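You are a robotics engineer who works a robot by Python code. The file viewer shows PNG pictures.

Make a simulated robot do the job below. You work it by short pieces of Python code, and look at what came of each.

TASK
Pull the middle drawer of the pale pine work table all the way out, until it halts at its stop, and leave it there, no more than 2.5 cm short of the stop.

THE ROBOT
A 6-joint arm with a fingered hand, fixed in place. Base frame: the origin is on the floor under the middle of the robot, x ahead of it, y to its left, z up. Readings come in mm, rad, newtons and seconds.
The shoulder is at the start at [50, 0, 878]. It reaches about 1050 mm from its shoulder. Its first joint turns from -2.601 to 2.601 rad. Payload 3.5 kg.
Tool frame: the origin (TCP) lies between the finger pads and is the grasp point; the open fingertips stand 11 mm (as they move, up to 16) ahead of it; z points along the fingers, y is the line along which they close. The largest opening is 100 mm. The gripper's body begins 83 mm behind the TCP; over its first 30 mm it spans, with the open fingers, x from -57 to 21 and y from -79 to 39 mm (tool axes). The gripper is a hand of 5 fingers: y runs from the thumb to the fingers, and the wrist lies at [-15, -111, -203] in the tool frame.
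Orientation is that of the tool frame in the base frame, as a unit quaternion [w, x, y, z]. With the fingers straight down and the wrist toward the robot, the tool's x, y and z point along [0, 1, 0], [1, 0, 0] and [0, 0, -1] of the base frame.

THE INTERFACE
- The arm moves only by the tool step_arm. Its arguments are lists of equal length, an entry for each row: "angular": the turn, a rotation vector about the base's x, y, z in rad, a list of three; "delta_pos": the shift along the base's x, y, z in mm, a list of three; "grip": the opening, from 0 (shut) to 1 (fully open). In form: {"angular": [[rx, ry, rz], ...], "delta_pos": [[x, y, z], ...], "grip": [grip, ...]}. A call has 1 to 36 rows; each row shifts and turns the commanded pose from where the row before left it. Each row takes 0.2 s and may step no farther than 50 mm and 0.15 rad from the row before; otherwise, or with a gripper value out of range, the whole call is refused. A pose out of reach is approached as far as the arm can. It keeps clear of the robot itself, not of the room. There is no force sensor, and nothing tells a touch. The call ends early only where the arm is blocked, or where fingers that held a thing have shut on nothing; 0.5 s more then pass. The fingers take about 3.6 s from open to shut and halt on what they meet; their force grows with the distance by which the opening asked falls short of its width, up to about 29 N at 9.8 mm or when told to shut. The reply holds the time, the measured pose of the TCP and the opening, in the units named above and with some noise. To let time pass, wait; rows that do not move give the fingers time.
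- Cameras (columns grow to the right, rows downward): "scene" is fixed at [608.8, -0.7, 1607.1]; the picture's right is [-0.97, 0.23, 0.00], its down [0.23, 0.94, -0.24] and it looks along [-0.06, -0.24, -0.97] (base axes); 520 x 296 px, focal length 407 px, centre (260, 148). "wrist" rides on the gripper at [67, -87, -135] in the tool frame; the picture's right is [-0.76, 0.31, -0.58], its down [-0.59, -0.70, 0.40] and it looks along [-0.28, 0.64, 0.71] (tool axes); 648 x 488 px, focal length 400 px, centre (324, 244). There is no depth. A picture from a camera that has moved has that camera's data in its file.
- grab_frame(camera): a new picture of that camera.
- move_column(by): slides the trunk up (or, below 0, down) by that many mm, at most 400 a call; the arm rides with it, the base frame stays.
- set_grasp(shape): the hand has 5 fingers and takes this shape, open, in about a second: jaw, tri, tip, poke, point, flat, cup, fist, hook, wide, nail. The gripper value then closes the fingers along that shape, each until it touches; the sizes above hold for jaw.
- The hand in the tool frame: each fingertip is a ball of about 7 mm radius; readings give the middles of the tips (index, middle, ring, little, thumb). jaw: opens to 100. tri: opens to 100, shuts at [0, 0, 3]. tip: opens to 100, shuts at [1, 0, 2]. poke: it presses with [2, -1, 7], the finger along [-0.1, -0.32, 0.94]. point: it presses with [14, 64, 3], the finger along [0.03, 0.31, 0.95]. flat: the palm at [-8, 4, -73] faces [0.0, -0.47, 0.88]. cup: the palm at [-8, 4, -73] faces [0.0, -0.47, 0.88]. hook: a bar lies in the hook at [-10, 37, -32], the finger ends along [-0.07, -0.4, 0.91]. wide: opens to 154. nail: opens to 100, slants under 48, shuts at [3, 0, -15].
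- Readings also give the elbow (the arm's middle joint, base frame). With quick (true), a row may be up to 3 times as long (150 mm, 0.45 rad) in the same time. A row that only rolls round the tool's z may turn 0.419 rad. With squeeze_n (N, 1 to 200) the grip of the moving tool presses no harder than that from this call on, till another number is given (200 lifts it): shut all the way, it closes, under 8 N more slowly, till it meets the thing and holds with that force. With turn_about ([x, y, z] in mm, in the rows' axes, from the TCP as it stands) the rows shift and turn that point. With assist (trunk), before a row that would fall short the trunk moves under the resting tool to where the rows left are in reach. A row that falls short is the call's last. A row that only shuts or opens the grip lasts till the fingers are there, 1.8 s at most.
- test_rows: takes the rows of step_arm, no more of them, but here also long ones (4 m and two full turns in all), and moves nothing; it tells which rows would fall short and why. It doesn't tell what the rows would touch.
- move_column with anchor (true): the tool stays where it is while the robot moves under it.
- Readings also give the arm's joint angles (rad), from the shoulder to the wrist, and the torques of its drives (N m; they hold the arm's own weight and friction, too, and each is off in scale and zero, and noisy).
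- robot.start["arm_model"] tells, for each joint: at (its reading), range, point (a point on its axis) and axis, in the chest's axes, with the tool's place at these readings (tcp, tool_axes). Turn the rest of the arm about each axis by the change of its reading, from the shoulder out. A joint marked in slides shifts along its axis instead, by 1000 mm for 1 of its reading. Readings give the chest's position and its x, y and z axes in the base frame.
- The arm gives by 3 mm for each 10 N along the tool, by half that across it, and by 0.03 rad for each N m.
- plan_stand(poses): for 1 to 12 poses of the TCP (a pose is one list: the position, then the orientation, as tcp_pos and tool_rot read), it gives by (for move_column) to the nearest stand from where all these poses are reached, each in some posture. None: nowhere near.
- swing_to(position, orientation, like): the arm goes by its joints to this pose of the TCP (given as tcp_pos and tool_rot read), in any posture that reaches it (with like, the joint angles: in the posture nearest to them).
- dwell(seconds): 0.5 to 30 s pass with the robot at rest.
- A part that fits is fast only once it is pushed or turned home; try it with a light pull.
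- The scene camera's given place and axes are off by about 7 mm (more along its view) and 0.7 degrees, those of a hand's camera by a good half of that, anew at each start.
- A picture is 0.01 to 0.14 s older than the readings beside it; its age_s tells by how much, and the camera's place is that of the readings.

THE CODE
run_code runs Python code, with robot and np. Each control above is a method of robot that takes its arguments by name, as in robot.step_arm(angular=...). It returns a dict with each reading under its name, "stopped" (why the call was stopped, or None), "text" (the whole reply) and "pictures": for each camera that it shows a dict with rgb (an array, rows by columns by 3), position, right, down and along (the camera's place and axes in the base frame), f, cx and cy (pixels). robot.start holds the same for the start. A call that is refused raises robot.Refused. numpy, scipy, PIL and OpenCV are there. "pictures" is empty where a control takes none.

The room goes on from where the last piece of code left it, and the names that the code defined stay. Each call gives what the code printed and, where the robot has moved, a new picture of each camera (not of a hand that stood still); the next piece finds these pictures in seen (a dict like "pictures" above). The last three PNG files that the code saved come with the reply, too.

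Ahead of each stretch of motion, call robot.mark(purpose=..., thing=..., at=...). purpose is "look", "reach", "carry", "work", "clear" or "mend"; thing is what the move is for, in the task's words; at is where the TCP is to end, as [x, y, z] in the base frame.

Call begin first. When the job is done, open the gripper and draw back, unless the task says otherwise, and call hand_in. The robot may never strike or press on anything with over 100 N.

Request:
begin()

```text
The code runs in /workdir/runs/start0.
time: 0.0
tcp_pos: [689.3, -276.0, 809.3]
tool_rot: [0.001, 0.707, 0.707, 0.0]
width: 100.1
shape: jaw
fingertips: [[5.8, 54.4, 0.3], [-11.5, 57.1, 4.2], [-27.7, 56.5, 0.0], [-43.5, 52.3, -21.8], [-0.1, -57.9, 3.0]]
joint angles: [0.503, 1.789, 0.0, 0.138, 0.314, -1.222, -0.525]
joint torques: [0.67, 18.21, -0.35, 6.78, 0.46, 0.45, 0.05]
elbow: [491.6, -241.3, 992.5]
trunk travel left (down, up): [-373.0, 337.0]
chest position: [-0.6, 0.0, 878.6]
chest axes: [[1.0, 0.0002, 0.0006], [-0.0002, 1.0, 0.0], [-0.0006, 0.0, 1.0]]
at 0 s; pictures: scene, wrist
```

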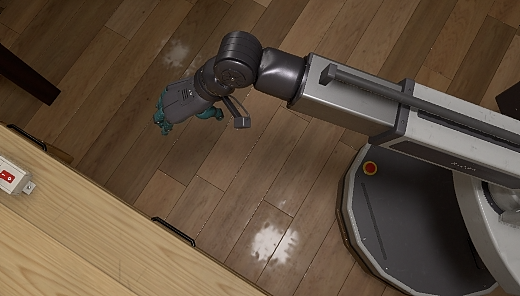

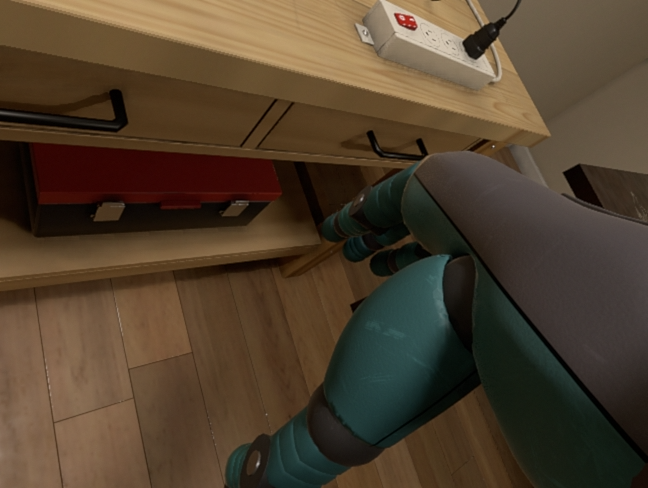

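```python
import numpy as np, json
from PIL import Image
s=robot.start
for k,v in s.items():
    if k!='pictures': print(k, v)
for c,p in s['pictures'].items():
    print(c,{k:v for k,v in p.items() if k!='rgb'})
    im=Image.fromarray(p['rgb']); im.resize((im.width*3,im.height*3),Image.LANCZOS).save(f'{c}0.png')
```

```text
stopped None
text time: 0.0
tcp_pos: [689.3, -276.0, 809.3]
tool_rot: [0.001, 0.707, 0.707, 0.0]
width: 100.1
shape: jaw
fingertips: [[5.8, 54.4, 0.3], [-11.5, 57.1, 4.2], [-27.7, 56.5, 0.0], [-43.5, 52.3, -21.8], [-0.1, -57.9, 3.0]]
joint angles: [0.503, 1.789, 0.0, 0.138, 0.314, -1.222, -0.525]
joint torques: [0.67, 18.21, -0.35, 6.78, 0.46, 0.45, 0.05]
elbow: [491.6, -241.3, 992.5]
trunk travel left (down, up): [-373.0, 337.0]
chest position: [-0.6, 0.0, 878.6]
chest axes: [[1.0, 0.0002, 0.0006], [-0.0002, 1.0, 0.0], [-0.0006, 0.0, 1.0]]
time 0.0
tcp_pos [689.3, -276.0, 809.3]
tool_rot [0.001, 0.707, 0.707, 0.0]
width 100.1
shape jaw
fingertips [[5.8, 54.4, 0.3], [-11.5, 57.1, 4.2], [-27.7, 56.5, 0.0], [-43.5, 52.3, -21.8], [-0.1, -57.9, 3.0]]
joint angles [0.503, 1.789, 0.0, 0.138, 0.314, -1.222, -0.525]
joint torques [0.67, 18.21, -0.35, 6.78, 0.46, 0.45, 0.05]
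elbow [491.6, -241.3, 992.5]
trunk travel left (down, up) [-373.0, 337.0]
chest position [-0.6, 0.0, 878.6]
chest axes [[1.0, 0.0002, 0.0006], [-0.0002, 1.0, 0.0], [-0.0006, 0.0, 1.0]]
arm_model {'at': [0.50318, 1.78949, 0.0, 0.13823, 0.31381, -1.22243, -0.52465], 'range': [[-2.56563, 2.56563], [0.66323, 2.40855], [0.0, 0.0], [0.0, 0.33161], [-2.86234, 2.86234], [-2.00713, 2.00713], [-3.00197, 3.00197]], 'point': [[50.5, 0.0, -129.7], [50.6, 0.0, 0.3], [358.5, -169.5, 78.2], [493.8, -243.9, 112.4], [493.8, -243.9, 112.4], [579.3, -291.0, 134.0], [618.4, -291.0, 82.1]], 'axis': [[-0.0006, 0.0, -1.0], [-0.4822, -0.876, 0.0003], [0.0, 0.0, 0.0], [0.8553, -0.4707, 0.2164], [0.8553, -0.4707, 0.2164], [-0.4002, -0.8655, -0.3012], [0.6013, 0.0, -0.799]], 'slides': [False, False, False, True, False, False, False], 'tcp': [690.4, -276.0, -69.0], 'tool_axes': [[-0.0001, 1.0, 0.0], [1.0, 0.0001, -0.0007], [-0.0007, 0.0, -1.0]]}
scene {'position': array([ 6.0880e+02, -7.0000e-01,  1.6071e+03]), 'right': array([-0.9722,  0.234 ,  0.    ]), 'down': array([ 0.227 ,  0.943 , -0.2432]), 'along': array([-0.0569, -0.2365, -0.97  ]), 'f': 406.6, 'cx': 260.0, 'cy': 148.0, 'age_s': 0.131}
wrist {'position': array([ 603.7, -207.2,  943.2]), 'right': array([ 0.3048, -0.757 ,  0.5779]), 'down': array([-0.7038, -0.5878, -0.3989]), 'along': array([ 0.6417, -0.2851, -0.712 ]), 'f': 399.5, 'cx': 324.0, 'cy': 244.0, 'age_s': 0.119}
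at 0 s; pictures: scene0.png, wrist0.png
```

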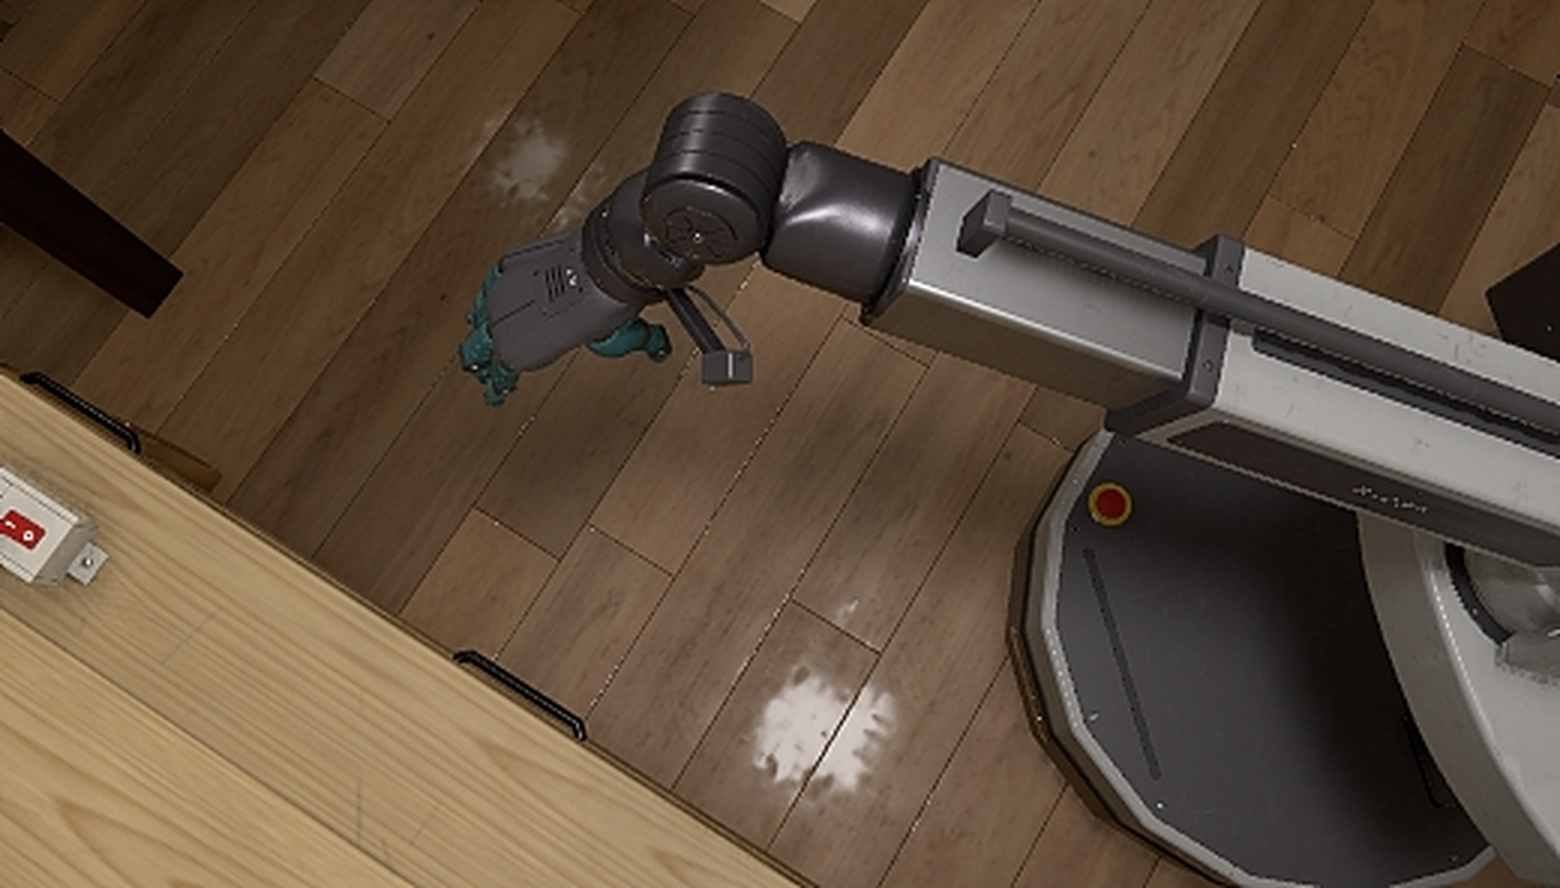

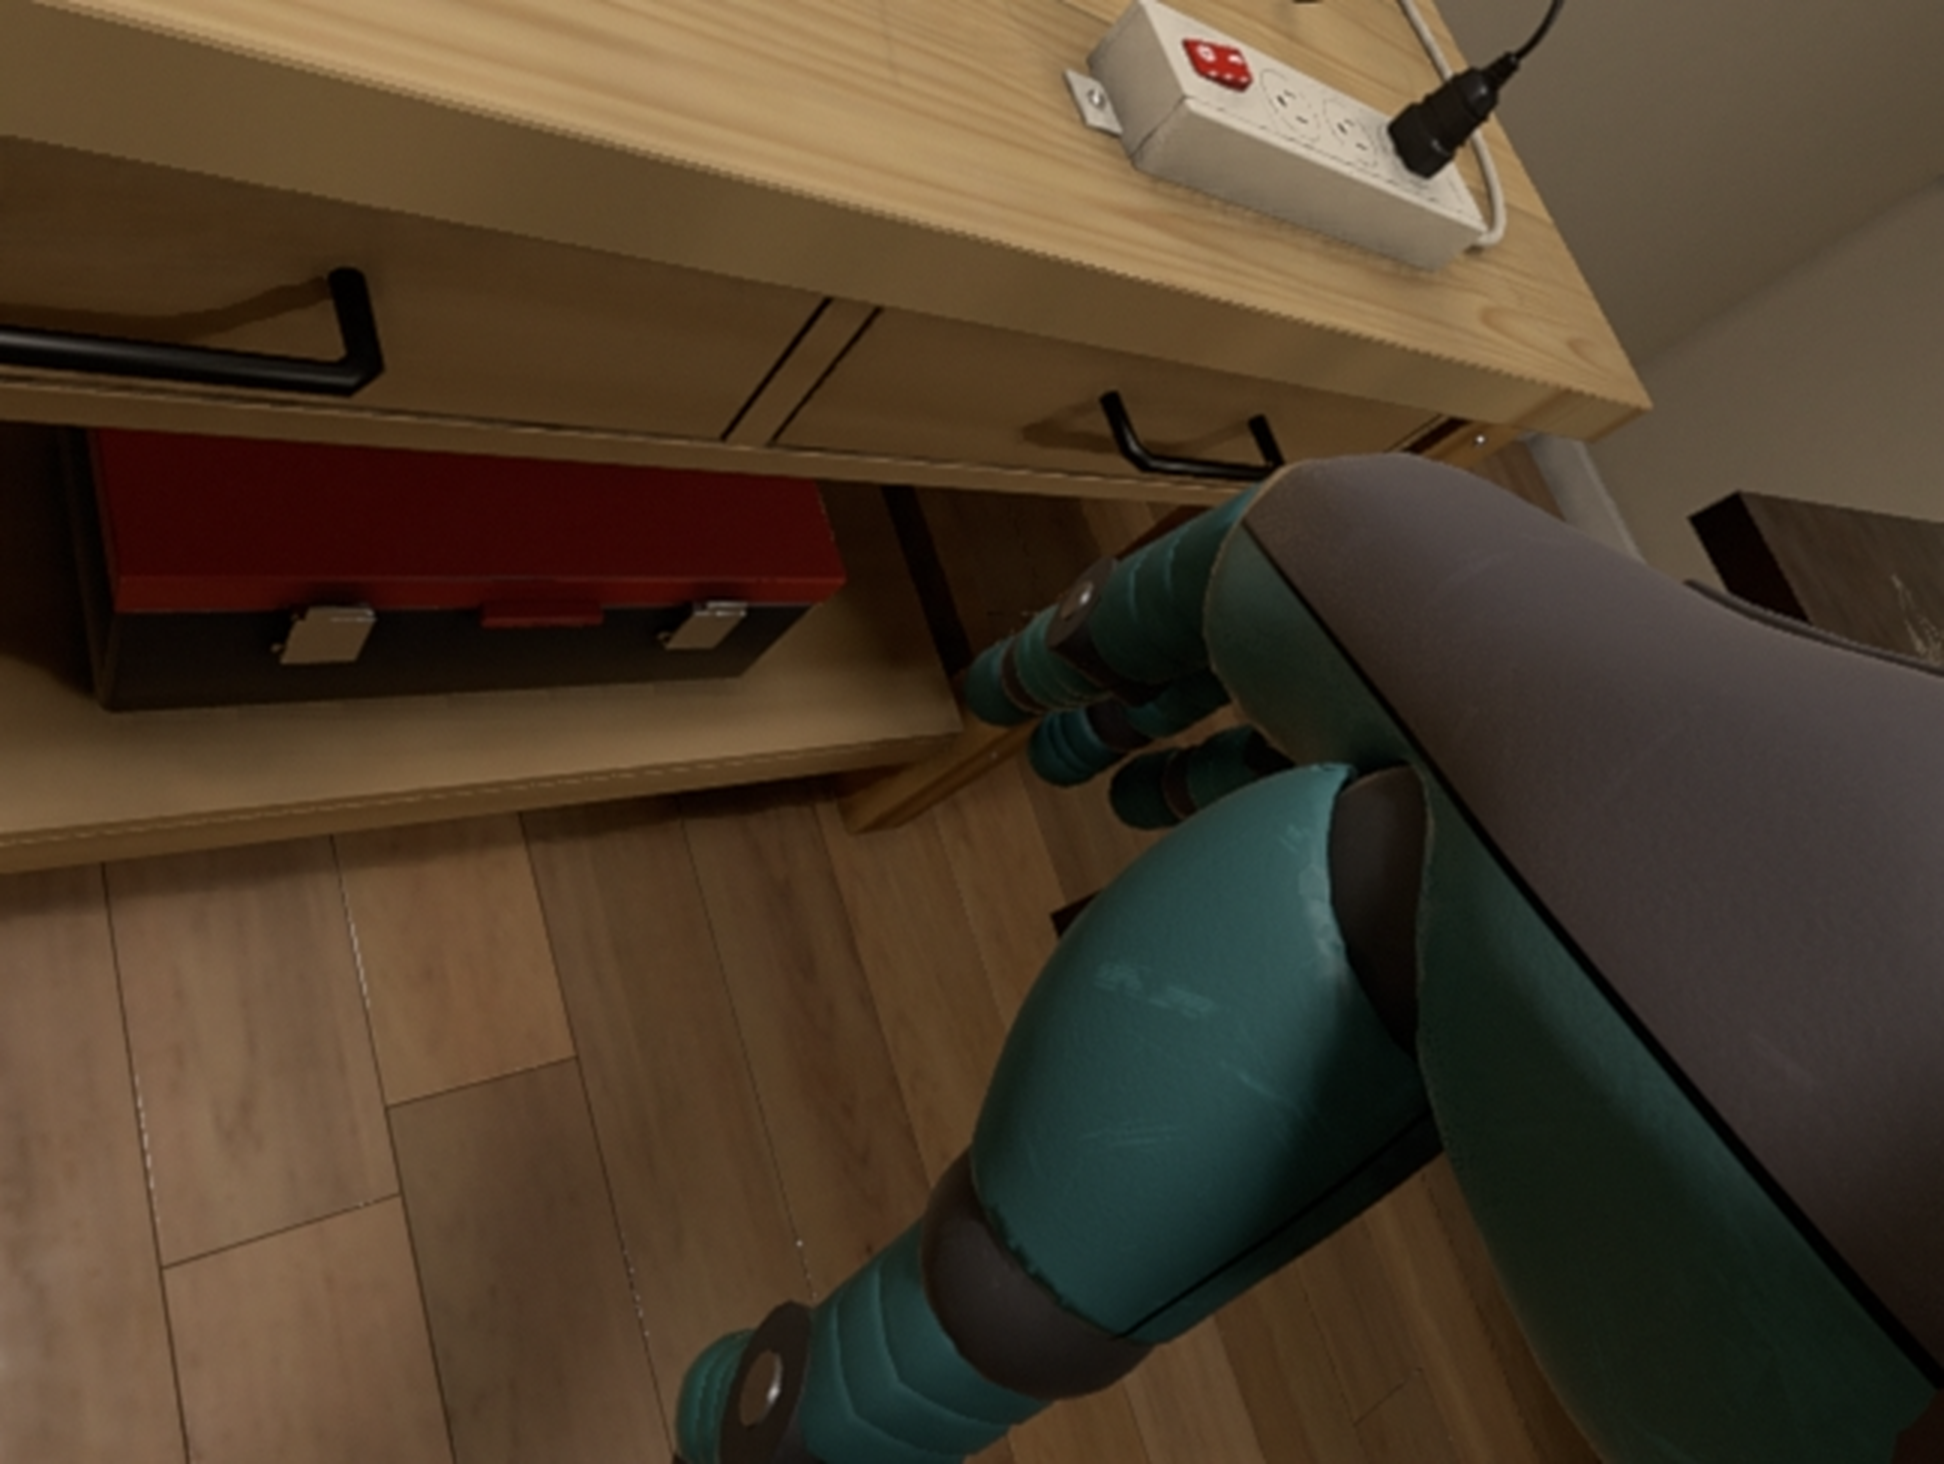

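```python
def ray(p,u,v):
    d=np.array(p['along'])+np.array(p['right'])*(u-p['cx'])/p['f']+np.array(p['down'])*(v-p['cy'])/p['f']
    return np.array(p['position'],float), d/np.linalg.norm(d)
def tri(*rs):
    A=np.zeros((3,3));b=np.zeros(3)
    for o,d in rs:
        M=np.eye(3)-np.outer(d,d);A+=M;b+=M@o
    x=np.linalg.solve(A,b)
    return x,[round(float(np.linalg.norm(np.cross(x-o,d))),1) for o,d in rs]
def proj(p,X):
    d=np.array(X,float)-p['position']
    z=d@p['along']
    return np.array([p['cx']+p['f']*(d@p['right'])/z,p['cy']+p['f']*(d@p['down'])/z])
def onz(p,u,v,z):
    o,d=ray(p,u,v);return o+d*(z-o[2])/d[2]
def crop(p,box,k,name,gain=1.0):
    a=p['rgb'] if isinstance(p,dict) else p
    a=(255*(np.clip(a/255.,0,1))**(1/gain)).astype(np.uint8)
    im=Image.fromarray(a).crop(box); im.resize((im.width*k,im.height*k),Image.BICUBIC).save(name)
def avg(cam,n=6):
    fr=[robot.grab_frame(camera=cam)['pictures'][cam] for i in range(n)]
    p=dict(fr[-1]); p['rgb']=np.mean([f['rgb'].astype(float) for f in fr],0).round().astype(np.uint8)
    for k in ('position','right','down','along'): p[k]=np.mean([f[k] for f in fr],0)
    return p
S0=avg('scene');W0=avg('wrist')
print({k:v for k,v in W0.items() if k!='rgb'})
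crop(S0,(135,200,215,260),14,'a.png',1.6)
crop(S0,(0,110,80,210),12,'b.png',1.6)
crop(W0,(0,60,160,160),8,'c.png',1.6)
```

```text
{'position': array([ 603.7, -207.2,  943.2]), 'right': array([ 0.3048, -0.757 ,  0.5779]), 'down': array([-0.7038, -0.5878, -0.3989]), 'along': array([ 0.6417, -0.2851, -0.712 ]), 'f': 399.5, 'cx': 324.0, 'cy': 244.0, 'age_s': 0.119}
at 0 s; pictures: a.png, b.png, c.png
```

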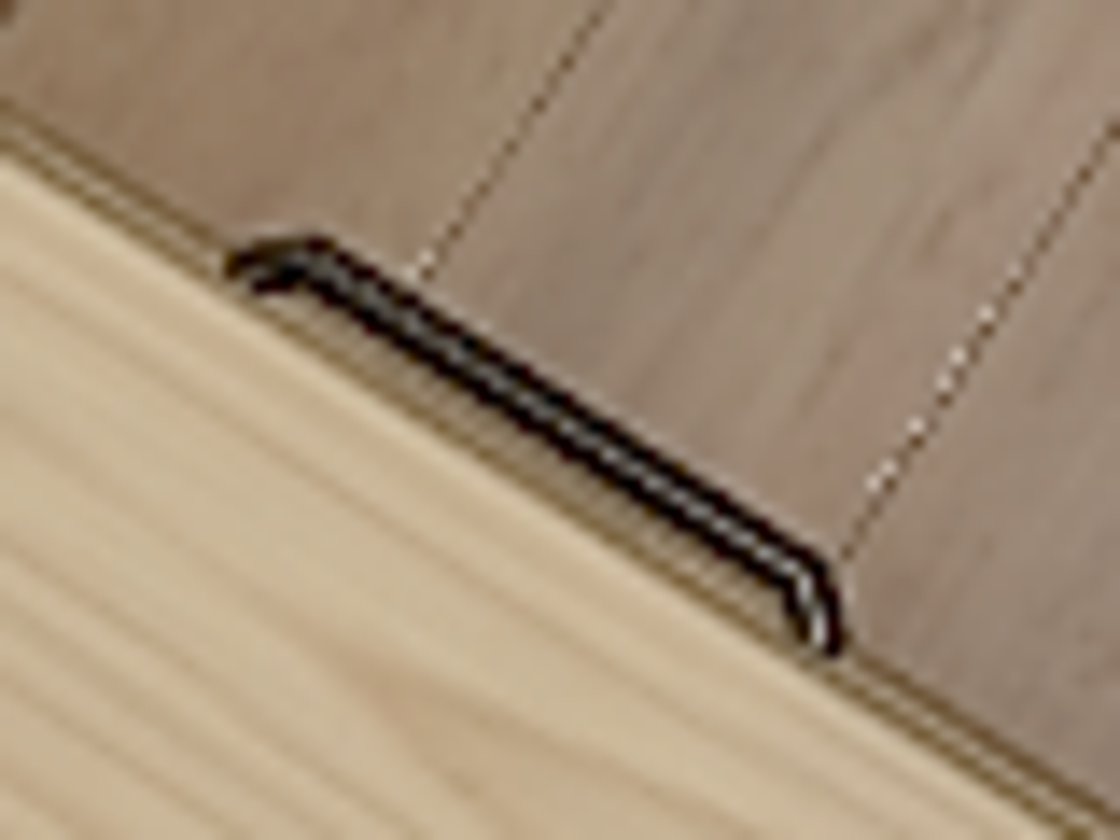

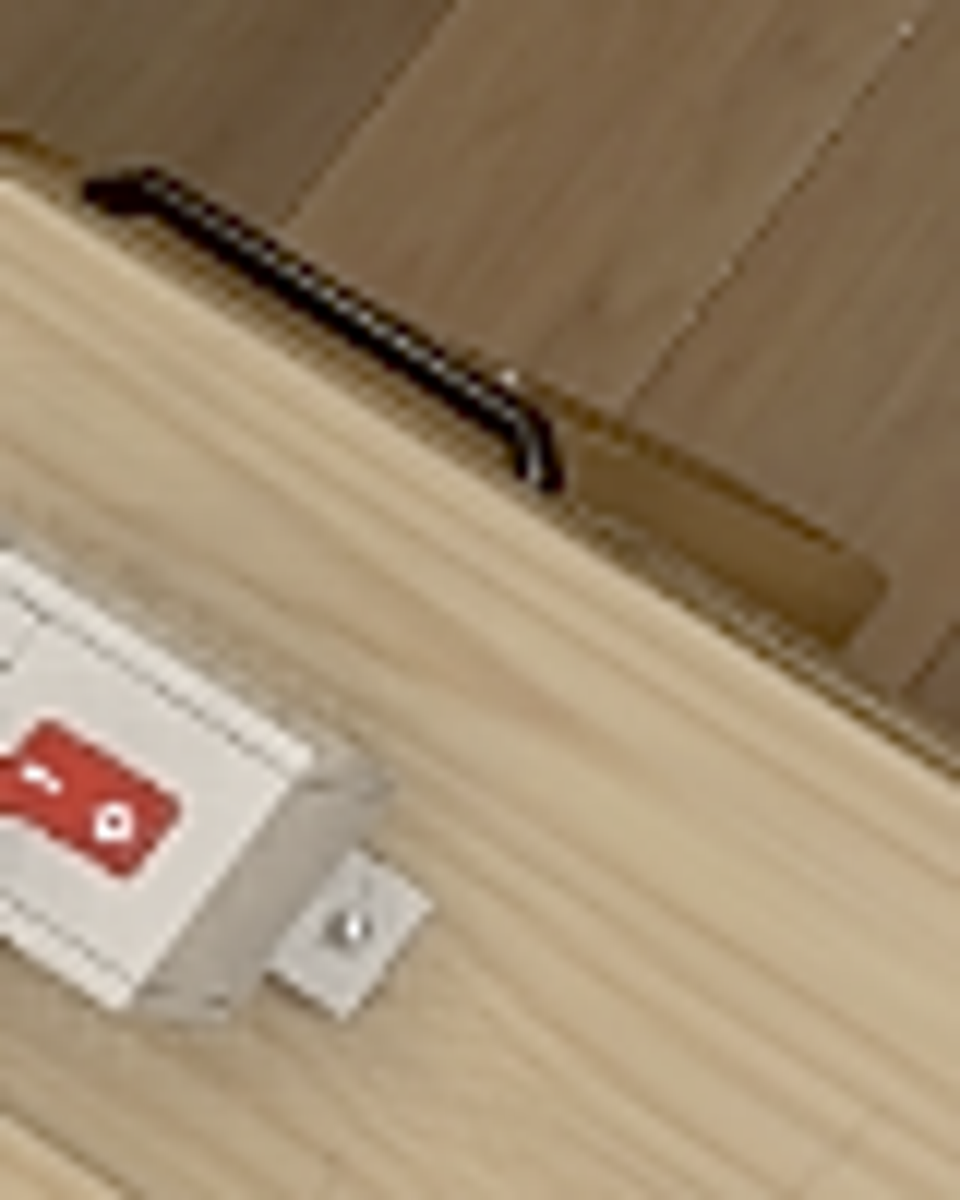

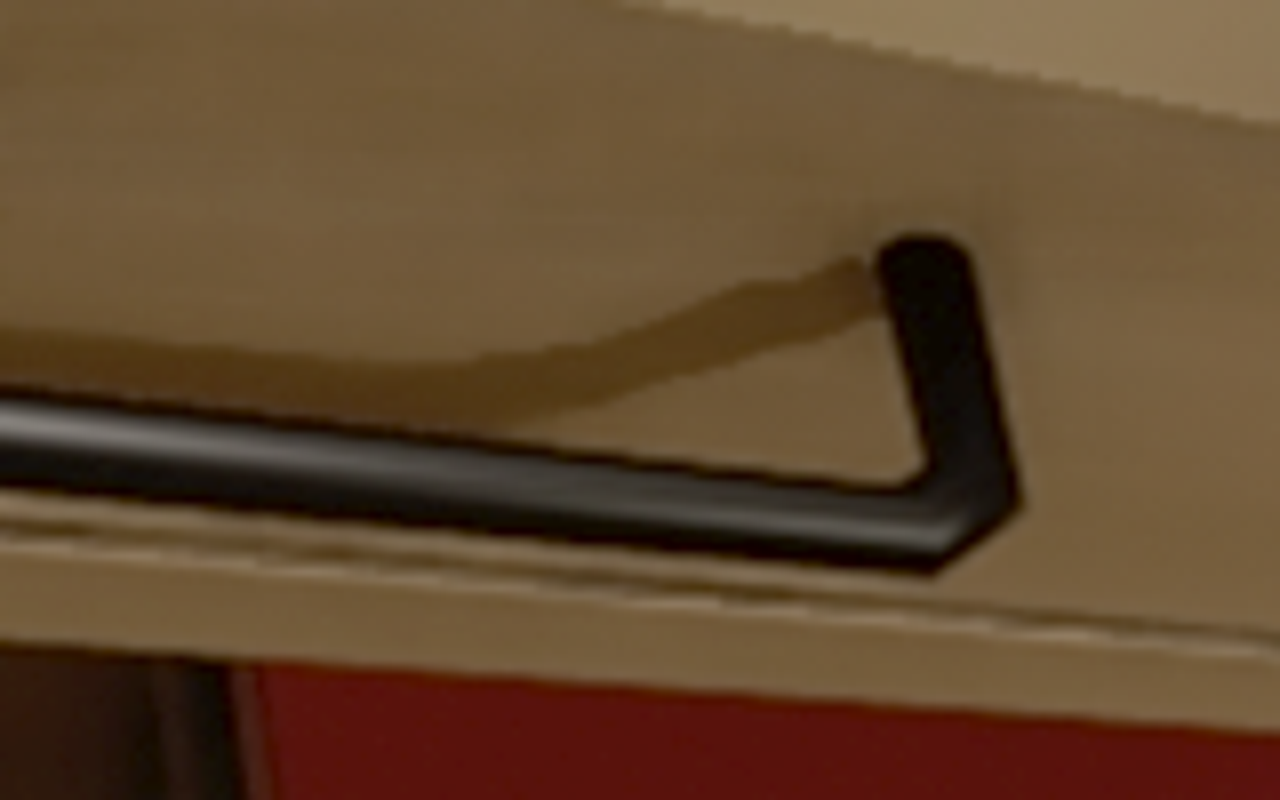

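```python
pairs={
'mid R bar end':((135+315/14,200+265/14),(920/8,60+530/8)),
'mid R post knee':((135+245/14,200+275/14),(975/8,60+485/8)),
'right L bar end':((518/12,110+418/12),(1150/3,462/3)),
'screw':((348/12,110+928/12),(1095/3,99/3)),
'switch O':((113/12,110+822/12),(1206/3,52/3)),
'strip corner':((312/12,110+755/12),(1186/3,98/3)),
'leg foot':((888/12,110+585/12),(858/3,833/3)),
}
for k,(a,b) in pairs.items():
    x,e=tri(ray(S0,*a),ray(W0,*b));print(k,x.round(1),e)
def plane(p,a,b):
    o,d1=ray(p,*a);_,d2=ray(p,*b);n=np.cross(d1,d2);n/=np.linalg.norm(n);return n,n@o
# top edge
n1,c1=plane(S0,(0,110+175/12),(135+1050/14,200+840/14))
n2,c2=plane(W0,(40/3,0),(1652/3,406/3))
d=np.cross(n1,n2);d/=np.linalg.norm(d);print('edge dir',d)
for n in (n1,n2):
    h=np.cross(n,[0,0,1]);h/=np.linalg.norm(h);print(h,np.degrees(np.arctan2(h[1],h[0])))
for y in (-300,-100,0,100):
    print(np.linalg.solve(np.array([n1,n2,[0,1,0]]),[c1,c2,y]))
for nm,n in (('bar W',plane(W0,(0,60+440/8),(900/8,60+530/8))[0]),('bar S',plane(S0,(160/12,110+195/12),(135+800/14,200+570/14))[0])):
    h=np.cross(n,[0,0,1]);h/=np.linalg.norm(h);print(nm,h,np.degrees(np.arctan2(h[1],h[0])))
crop(W0,(330,100,560,190),6,'c.png',1.6)
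```

```text
mid R bar end [ 819.1 -120.7  665.5] [2.3, 2.3]
mid R post knee [ 830.1 -121.   663.7] [3.6, 3.6]
right L bar end [1060.7 -356.6  654.9] [6.3, 6.3]
screw [1051.1 -234.2  755.6] [4.8, 4.8]
switch O [1072.8 -253.7  785.7] [4.4, 4.4]
strip corner [1040.2 -257.2  782.5] [5.6, 5.6]
leg foot [ 1.2566e+03 -5.2090e+02 -1.0000e-01] [4.0, 4.0]
edge dir [-7.07869408e-01  7.06343327e-01 -7.85277574e-05]
[ 0.70787393 -0.7063388   0.        ] -44.93780529742764
[-0.70793338  0.70627922  0.        ] 135.06701715783345
[1007.29554198 -300.          753.00539586]
[ 806.8634345  -100.          752.98316085]
[706.64738076   0.         752.97204335]
[606.43132702 100.         752.96092584]
bar W [-0.70834171  0.70586969  0.        ] 135.10015179461647
bar S [ 0.7087261  -0.70548374  0.        ] -44.868638308141286
at 0 s; pictures: c.png
```

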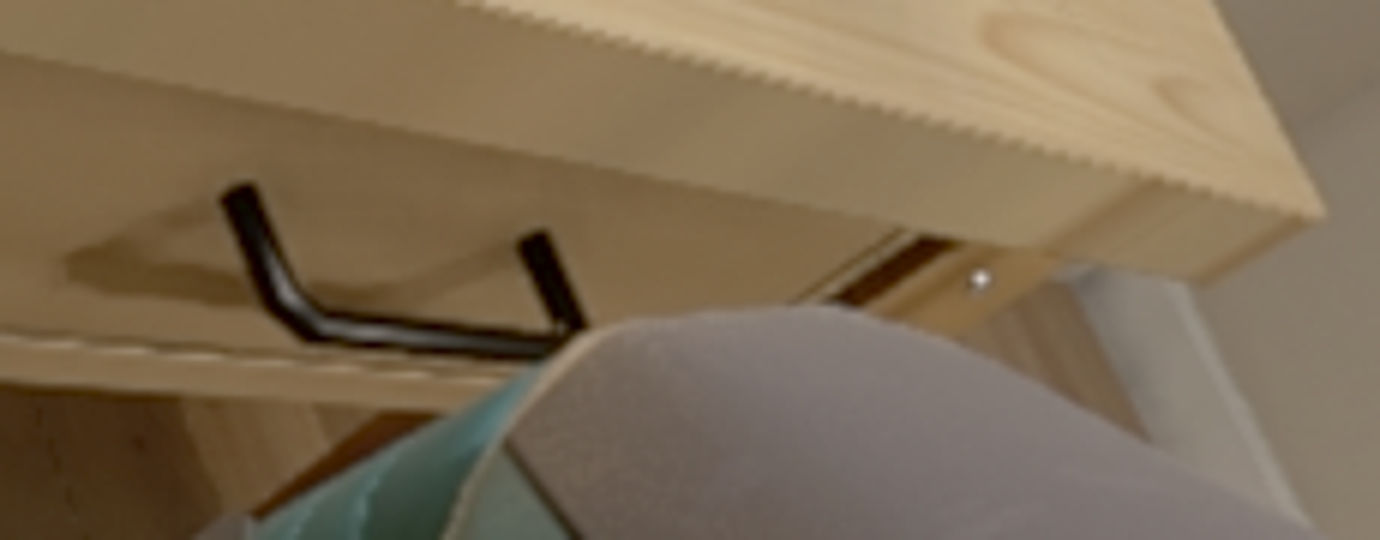

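```python
from scipy.spatial.transform import Rotation as Rot, Slerp
a=np.radians(45.07); N=np.array([np.cos(a),np.sin(a),0]); L=np.array([-np.sin(a),np.cos(a),0]); U=np.array([0,0,1.])
T=np.array([N,L,U])
def t(x): return (T@np.array(x)).round(1)
def onN(p,u,v,n):
    o,d=ray(p,u,v);return o+d*(n-o@N)/(d@N)
zb=664
print('bar W',t(onz(W0,0,60+440/8,zb)),t(onz(W0,920/8,60+530/8,zb)),'post base',t(onz(W0,925/8,60+262/8,zb)))
print('right handle: bar',t(onz(W0,330+320/6,100+325/6,zb)),'posts',t(onz(W0,330+238/6,100+195/6,zb)),t(onz(W0,330+533/6,100+240/6,zb)))
print('bar S',t(onz(S0,135+315/14,200+265/14,zb)),t(onz(S0,135+800/14,200+570/14,zb)))
print('right bar S',t(onz(S0,160/12,110+195/12,zb)),t(onz(S0,518/12,110+418/12,zb)))
o,d1=ray(W0,60,60+432/8);_,d2=ray(W0,59,60+535/8);X=onz(W0,60,60+483/8,zb)
n1=np.cross(d1,L);n2=np.cross(d2,L);ang=np.arccos(n1@n2/np.linalg.norm(n1)/np.linalg.norm(n2));print('diam',ang*np.linalg.norm(np.cross(X-o,L)))
nf=onz(W0,925/8,60+262/8,zb)@N
print('top lower edge',t(onN(W0,0,135/3,499.5)),t(onN(W0,1590/3,442/3,499.5)),'corner',t(onN(W0,1652/3,406/3,499.5)))
for nm,uv in dict(midRbot=(722,439),midRtop=(830,298),rightLbot=(772,443),rightR=(1440,415),apronbot=(400,438)).items(): print(nm,t(onN(W0,uv[0]/3,uv[1]/3,nf)))
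def Rtool(tilt,up=True,yaw=0):
    th=np.radians(tilt); z=np.cos(th)*N-np.sin(th)*U; y=np.sin(th)*N+np.cos(th)*U
    if not up:y=-y
    return Rot.from_rotvec(U*np.radians(yaw))*Rot.from_matrix(np.array([np.cross(y,z),y,z]).T)
def q2R(q): return Rot.from_quat([q[1],q[2],q[3],q[0]])
def R2q(R): q=R.as_quat();return [float(q[3]),float(q[0]),float(q[1]),float(q[2])]
P0=np.array(s['tcp_pos']);R0=q2R(s['tool_rot'])
B=494*N-607*L+664*U
for up,tilt in ((True,0),(True,15),(True,30),(True,62),(False,0)):
    R=Rtool(tilt,up)
    rows=[(B-100*N-P0,(R*R0.inv()).as_rotvec()),(110*N,np.zeros(3))]+[(-50*N,np.zeros(3))]*10
    r=robot.test_rows(angular=[list(map(float,x[1])) for x in rows],delta_pos=[list(map(float,x[0])) for x in rows],grip=[0.4]*len(rows))
    print(up,tilt,r['text'])
    print(robot.plan_stand(poses=[list(map(float,B+k*N))+R2q(R) for k in (10,-100,-200,-300,-400)])['text'])
```

```text
bar W [ 493.7 -593.4  664. ] [ 494.  -663.3  664. ] post base [ 527.1 -669.5  664. ]
right handle: bar [ 492.6 -982.7  664. ] posts [ 524.9 -973.1  664. ] [  524.5 -1080.8   664. ]
bar S [ 492.9 -667.9  664. ] [ 492.1 -573.1  664. ]
right bar S [  492.7 -1093.3   664. ] [  491.6 -1002.2   664. ]
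diam 9.031969121196763
top lower edge [ 499.5 -593.9  719.8] [  499.5 -1334.8   715.8] corner [  499.5 -1337.4   752.6]
midRbot [ 527.1 -811.1  607.3]
midRtop [ 527.1 -811.9  689.4]
rightLbot [ 527.1 -833.2  607.5]
rightR [  527.1 -1227.    686.9]
apronbot [ 527.1 -698.9  592.8]
True 0 would fall short: row 9, 10, 11, 12 (row 9: the arm would meet the robot's body; short by 25.0 mm and 0.0 rad; no clear posture reaches the last pose from here; it does with the tool turned by [0.262, -0.262, -0.367] rad about the base axes; with assist the robot looks for a place from which the rows are in reach)
fingertips at the last pose, as now bent (base frame): [[429.0, -422.0, 719.0], [444.0, -431.0, 721.0], [453.0, -445.0, 721.0], [449.0, -471.0, 717.0], [435.0, -424.0, 606.0]]
by: None
True 15 would fall short: row 9, 10, 11, 12 (row 9: the arm would meet the robot's body; short by 5.0 mm and 0.0 rad; no clear posture reaches the last pose from here; it does with the tool turned by [-0.052, -0.052, -0.244] rad about the base axes; with assist the robot looks for a place from which the rows are in reach)
fingertips at the last pose, as now bent (base frame): [[439.0, -411.0, 717.0], [454.0, -420.0, 718.0], [464.0, -435.0, 719.0], [459.0, -461.0, 721.0], [425.0, -434.0, 607.0]]
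by: 100.0
True 30 would fall short: row 10, 11, 12 (row 10: the arm would meet the robot's body; short by 19.0 mm and 0.0 rad; the last pose is in reach with the trunk moved by 50.0 mm; with assist the robot looks for a place from which the rows are in reach)
fingertips at the last pose, as now bent (base frame): [[448.0, -402.0, 712.0], [464.0, -411.0, 711.0], [473.0, -425.0, 713.0], [470.0, -450.0, 720.0], [415.0, -445.0, 612.0]]
by: 100.0
True 62 every row is in reach
fingertips at the last pose, as now bent (base frame): [[463.0, -387.0, 690.0], [478.0, -397.0, 687.0], [489.0, -410.0, 691.0], [490.0, -430.0, 707.0], [398.0, -461.0, 634.0]]
by: 0.0
False 0 every row is in reach
fingertips at the last pose, as now bent (base frame): [[438.0, -430.0, 609.0], [428.0, -415.0, 607.0], [414.0, -406.0, 607.0], [388.0, -410.0, 611.0], [435.0, -424.0, 722.0]]
by: 0.0
at 0 s; pictures: scene, wrist
```

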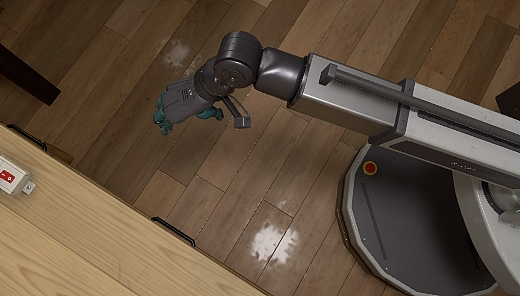

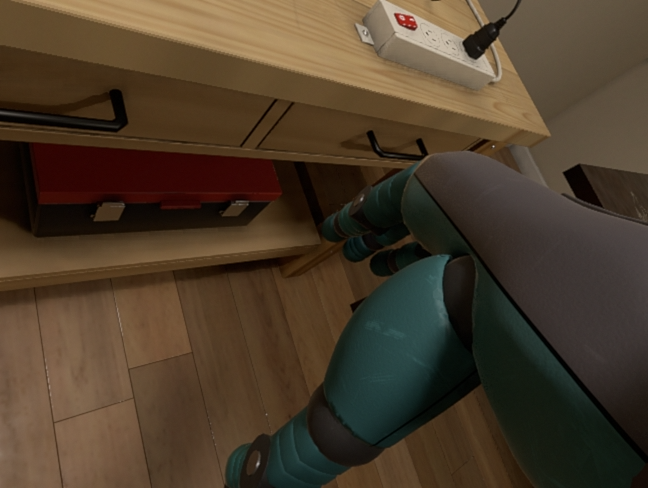

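```python
def toolcam(p,P,R):
    q=dict(p);Ri=R.inv()
    q['position']=Ri.apply(np.array(p['position'])-P)
    for k in ('right','down','along'): q[k]=Ri.apply(p[k])
    return q
Wt=toolcam(W0,P0,R0)
def onx(p,u,v,x):
    o,d=ray(p,u,v);return o+d*(x-o[0])/d[0]
for f in s['fingertips']: print(f,proj(Wt,f)*3)
print('PIP disc',[onx(Wt,1075/3,600/3,x).round(1) for x in (14,17,20)])
print('DIP',[onx(Wt,1022/3,675/3,x).round(1) for x in (7,11,14)])
print('thumb IP disc',[onx(Wt,762/3,1388/3,x).round(1) for x in (8,12,16)])
am=s['arm_model']
def fk(q):
    Rm=np.eye(3);p=np.zeros(3);ax=[];pt=[]
    for i in range(7):
        a_=np.array(am['axis'][i],float);c=np.array(am['point'][i],float);dq=q[i]-am['at'][i]
        ax.append(Rm@a_);pt.append(Rm@c+p)
        if am['slides'][i]: p=p+Rm@a_*1000*dq
        elif np.linalg.norm(a_)>0:
            Ri=Rot.from_rotvec(a_*dq).as_matrix();p=p+Rm@(c-Ri@c);Rm=Rm@Ri
    return Rm@np.array(am['tcp'])+p,Rm@np.array(am['tool_axes']).T,ax,pt
for tilt in (20,25):
    R=Rtool(tilt); B=493*N-606*L+663*U
    G=B+R.apply([0,0,8])
    rows=[(G-R.apply([0,0,70])-P0,(R*R0.inv()).as_rotvec()),(R.apply([0,0,70]),np.zeros(3))]+[(-20*N,np.zeros(3))]*25
    r=robot.test_rows(angular=[list(map(float,x[1])) for x in rows],delta_pos=[list(map(float,x[0])) for x in rows],grip=[0.4]*len(rows))
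    print(tilt,r['text'], np.linalg.norm(rows[0][1]))
print(t(P0))
```

```text
[5.8, 54.4, 0.3] [1047.74705684  684.8638662 ]
[-11.5, 57.1, 4.2] [1110.2370945   742.23567497]
[-27.7, 56.5, 0.0] [1190.75254966  788.45441717]
[-43.5, 52.3, -21.8] [1345.00005701  813.55038718]
[-0.1, -57.9, 3.0] [ 807.19894165 1403.79708193]
PIP disc [array([ 14. ,  57.5, -15.2]), array([ 17. ,  49.6, -21.7]), array([ 20. ,  41.8, -28.2])]
DIP [array([ 7. , 61.7,  9.4]), array([11. , 52.1,  0.1]), array([14. , 44.9, -6.9])]
thumb IP disc [array([  8. , -59.6,  -1.7]), array([ 12. , -61.3, -10.5]), array([ 16. , -63. , -19.2])]
20 would fall short: row 20, 21, 22, 23, 24, 25, 26, 27 (row 20: the arm would meet the robot's body; short by 7.0 mm and 0.0 rad; no clear posture reaches the last pose from here; it does with the tool turned by [-0.07, -0.07, -0.244] rad about the base axes; with assist the robot looks for a place from which the rows are in reach)
fingertips at the last pose, as now bent (base frame): [[440.0, -411.0, 712.0], [455.0, -420.0, 713.0], [464.0, -434.0, 714.0], [460.0, -460.0, 717.0], [419.0, -441.0, 605.0]] 1.4247090878515665
25 would fall short: row 21, 22, 23, 24, 25, 26, 27 (row 21: the arm would meet the robot's body; short by 14.0 mm and 0.0 rad; no clear posture reaches the last pose from here; it does with the tool turned by [-0.07, -0.087, -0.244] rad about the base axes; with assist the robot looks for a place from which the rows are in reach)
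fingertips at the last pose, as now bent (base frame): [[443.0, -408.0, 710.0], [458.0, -417.0, 710.0], [467.0, -431.0, 711.0], [463.0, -457.0, 717.0], [415.0, -444.0, 606.0]] 1.3548166105640627
[ 291.4 -682.9  809.3]
at 0 s; pictures: scene, wrist
```

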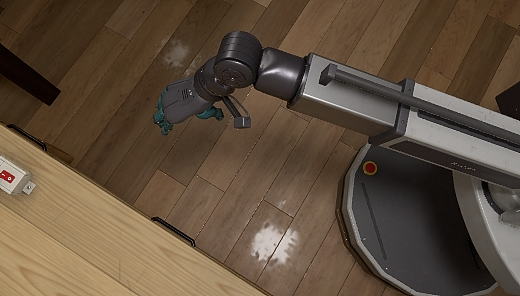

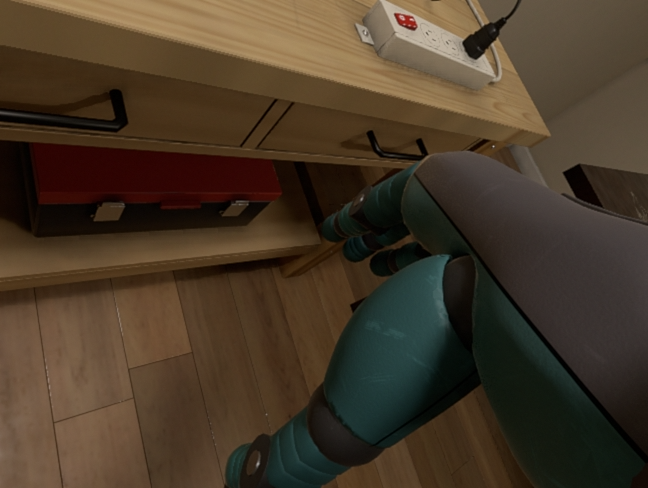

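```python
cmdP=P0.copy();cmdR=R0;cmdG=1.0;log=[]
def fl(v): return [float(x) for x in v]
def rows_to(P,R,G,n,ease=True):
    u=np.linspace(0,1,n+1)
    w=(0.5*u+0.5*(3*u**2-2*u**3)) if ease else u
    rv=(R*cmdR.inv()).as_rotvec();dw=np.diff(w)
    return dict(angular=[fl(rv*k) for k in dw],delta_pos=[fl((P-cmdP)*k) for k in dw],grip=[float(cmdG+(G-cmdG)*k) for k in u[1:]])
def go(P,R,G,n,ease=True,**kw):
    global cmdP,cmdR,cmdG
    r=robot.step_arm(**rows_to(P,R,G,n,ease),**kw)
    cmdP,cmdR,cmdG=np.array(P),R,G
    log.append(r);print(r['text']);print('stopped',r['stopped'],'cmd',t(cmdP),'meas',t(r['tcp_pos']),'rot err',(T@(q2R(r['tool_rot'])*cmdR.inv()).as_rotvec()).round(4))
    return r
B=493*N-606*L+663*U
Rg=Rtool(22)
robot.mark(purpose='reach',thing='handle of the middle drawer',at=fl(B+Rg.apply([0,0,8])))
r1=go(345*N-612*L+755*U,Rtool(60),0.65,9)
W1=avg('wrist');S1=avg('scene')
crop(W1,(0,0,648,488),2,'a.png',1.4)
```

```text
time: 2.9
tcp_pos: [678.1, -189.0, 755.0]
tool_rot: [0.1, 0.371, 0.892, 0.239]
width: 66.5
shape: jaw
fingertips: [[5.5, 40.0, 4.1], [-11.5, 40.6, 4.2], [-26.8, 40.1, 1.5], [-42.2, 41.5, -14.9], [-0.2, -39.3, 3.2]]
joint angles: [0.597, 1.567, 0.0, 0.124, 1.164, -1.395, -1.499]
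joint torques: [0.68, 17.14, -0.34, -0.45, 1.09, -0.13, 0.07]
elbow: [463.3, -281.8, 876.7]
joints allow a turn about the tool's z of: [3.665, -1.222]
trunk travel left (down, up): [-373.0, 337.0]
chest position: [-0.6, 0.0, 878.6]
chest axes: [[1.0, 0.0, 0.0007], [0.0, 1.0, 0.0], [-0.0007, 0.0, 1.0]]
stopped None cmd [ 345. -612.  755.] meas [ 345.1 -613.6  755. ] rot err [-0.0011 -0.0004 -0.0044]
at 3 s; pictures: scene, wrist, a.png
```

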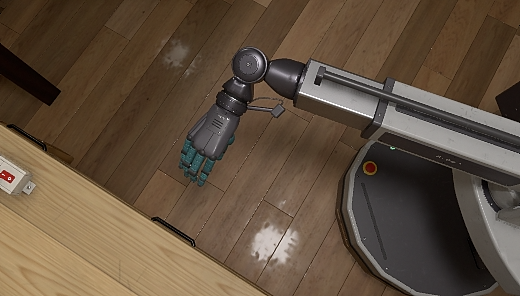

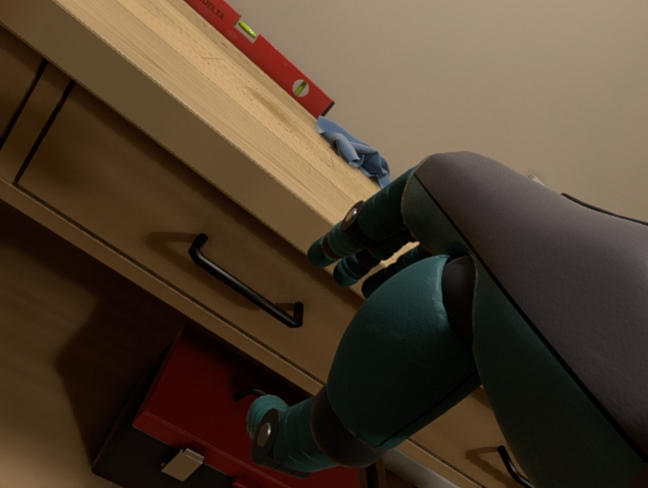

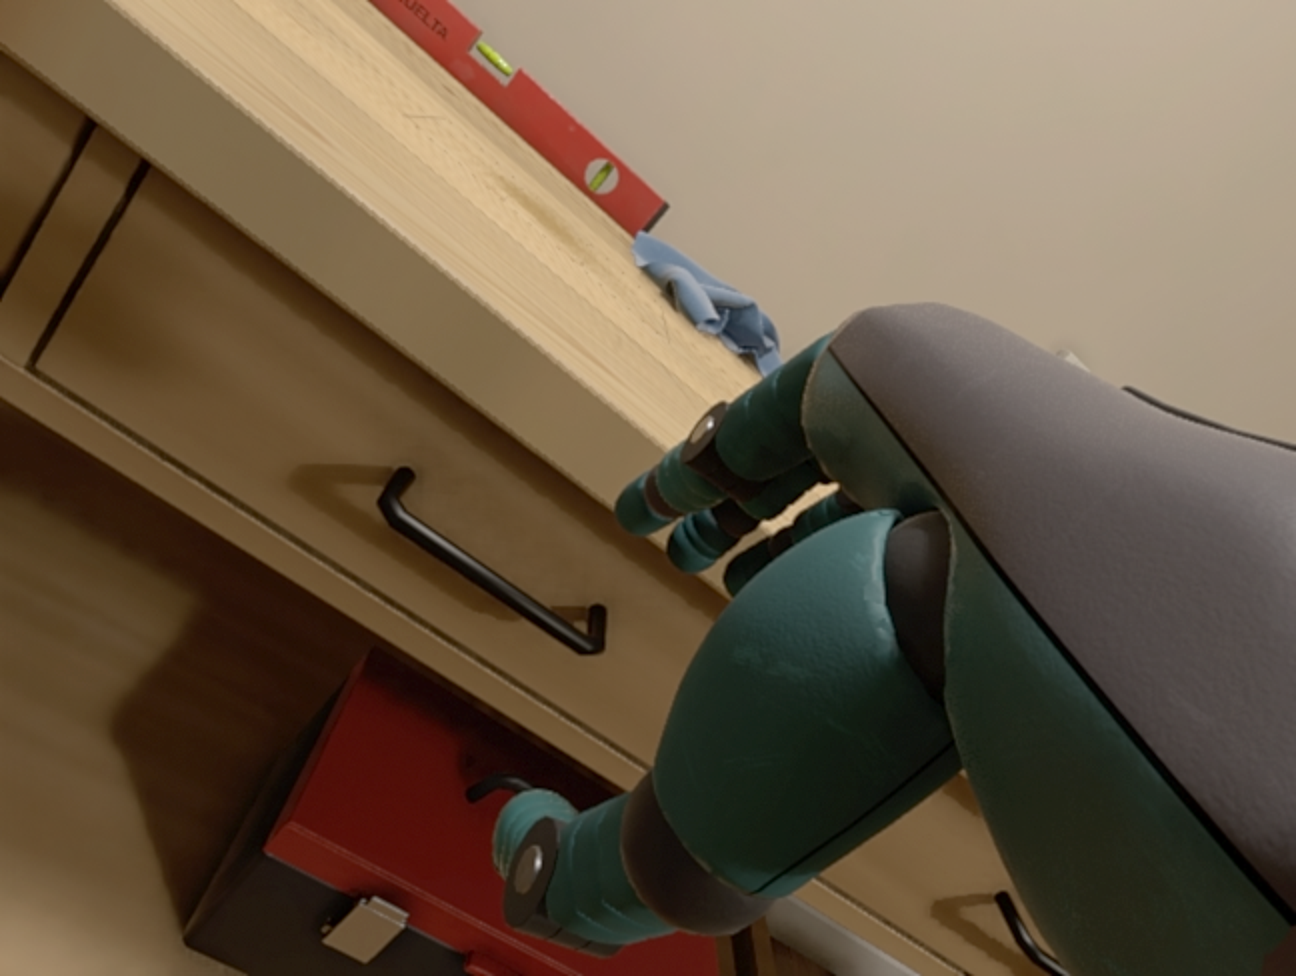

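```python
from PIL import ImageDraw
def overlay(p,box,k,name,pts=(),gain=1.6,rad=7,lines=()):
    a=(255*(p['rgb']/255.)**(1/gain)).astype(np.uint8)
    im=Image.fromarray(a).crop(box); im=im.resize((im.width*k,im.height*k),Image.BICUBIC);d=ImageDraw.Draw(im)
    for X in pts:
        uv=(proj(p,X)-box[:2])*k; r=rad*p['f']/((X-p['position'])@p['along'])*k
        d.ellipse([uv[0]-r,uv[1]-r,uv[0]+r,uv[1]+r],outline='red')
    for A,Bb in lines:
        d.line([tuple((proj(p,A)-box[:2])*k),tuple((proj(p,Bb)-box[:2])*k)],fill='yellow')
    im.save(name)
def tips(r): return np.array(r['tcp_pos'])+q2R(r['tool_rot']).apply(r['fingertips'])
overlay(W1,(170,190,410,340),6,'a.png',tips(r1))
overlay(S1,(140,110,250,255),8,'b.png',tips(r1))
overlay(W0,(300,160,440,290),8,'c.png',tips(s))
```

```text
at 3 s; pictures: a.png, b.png, c.png
```

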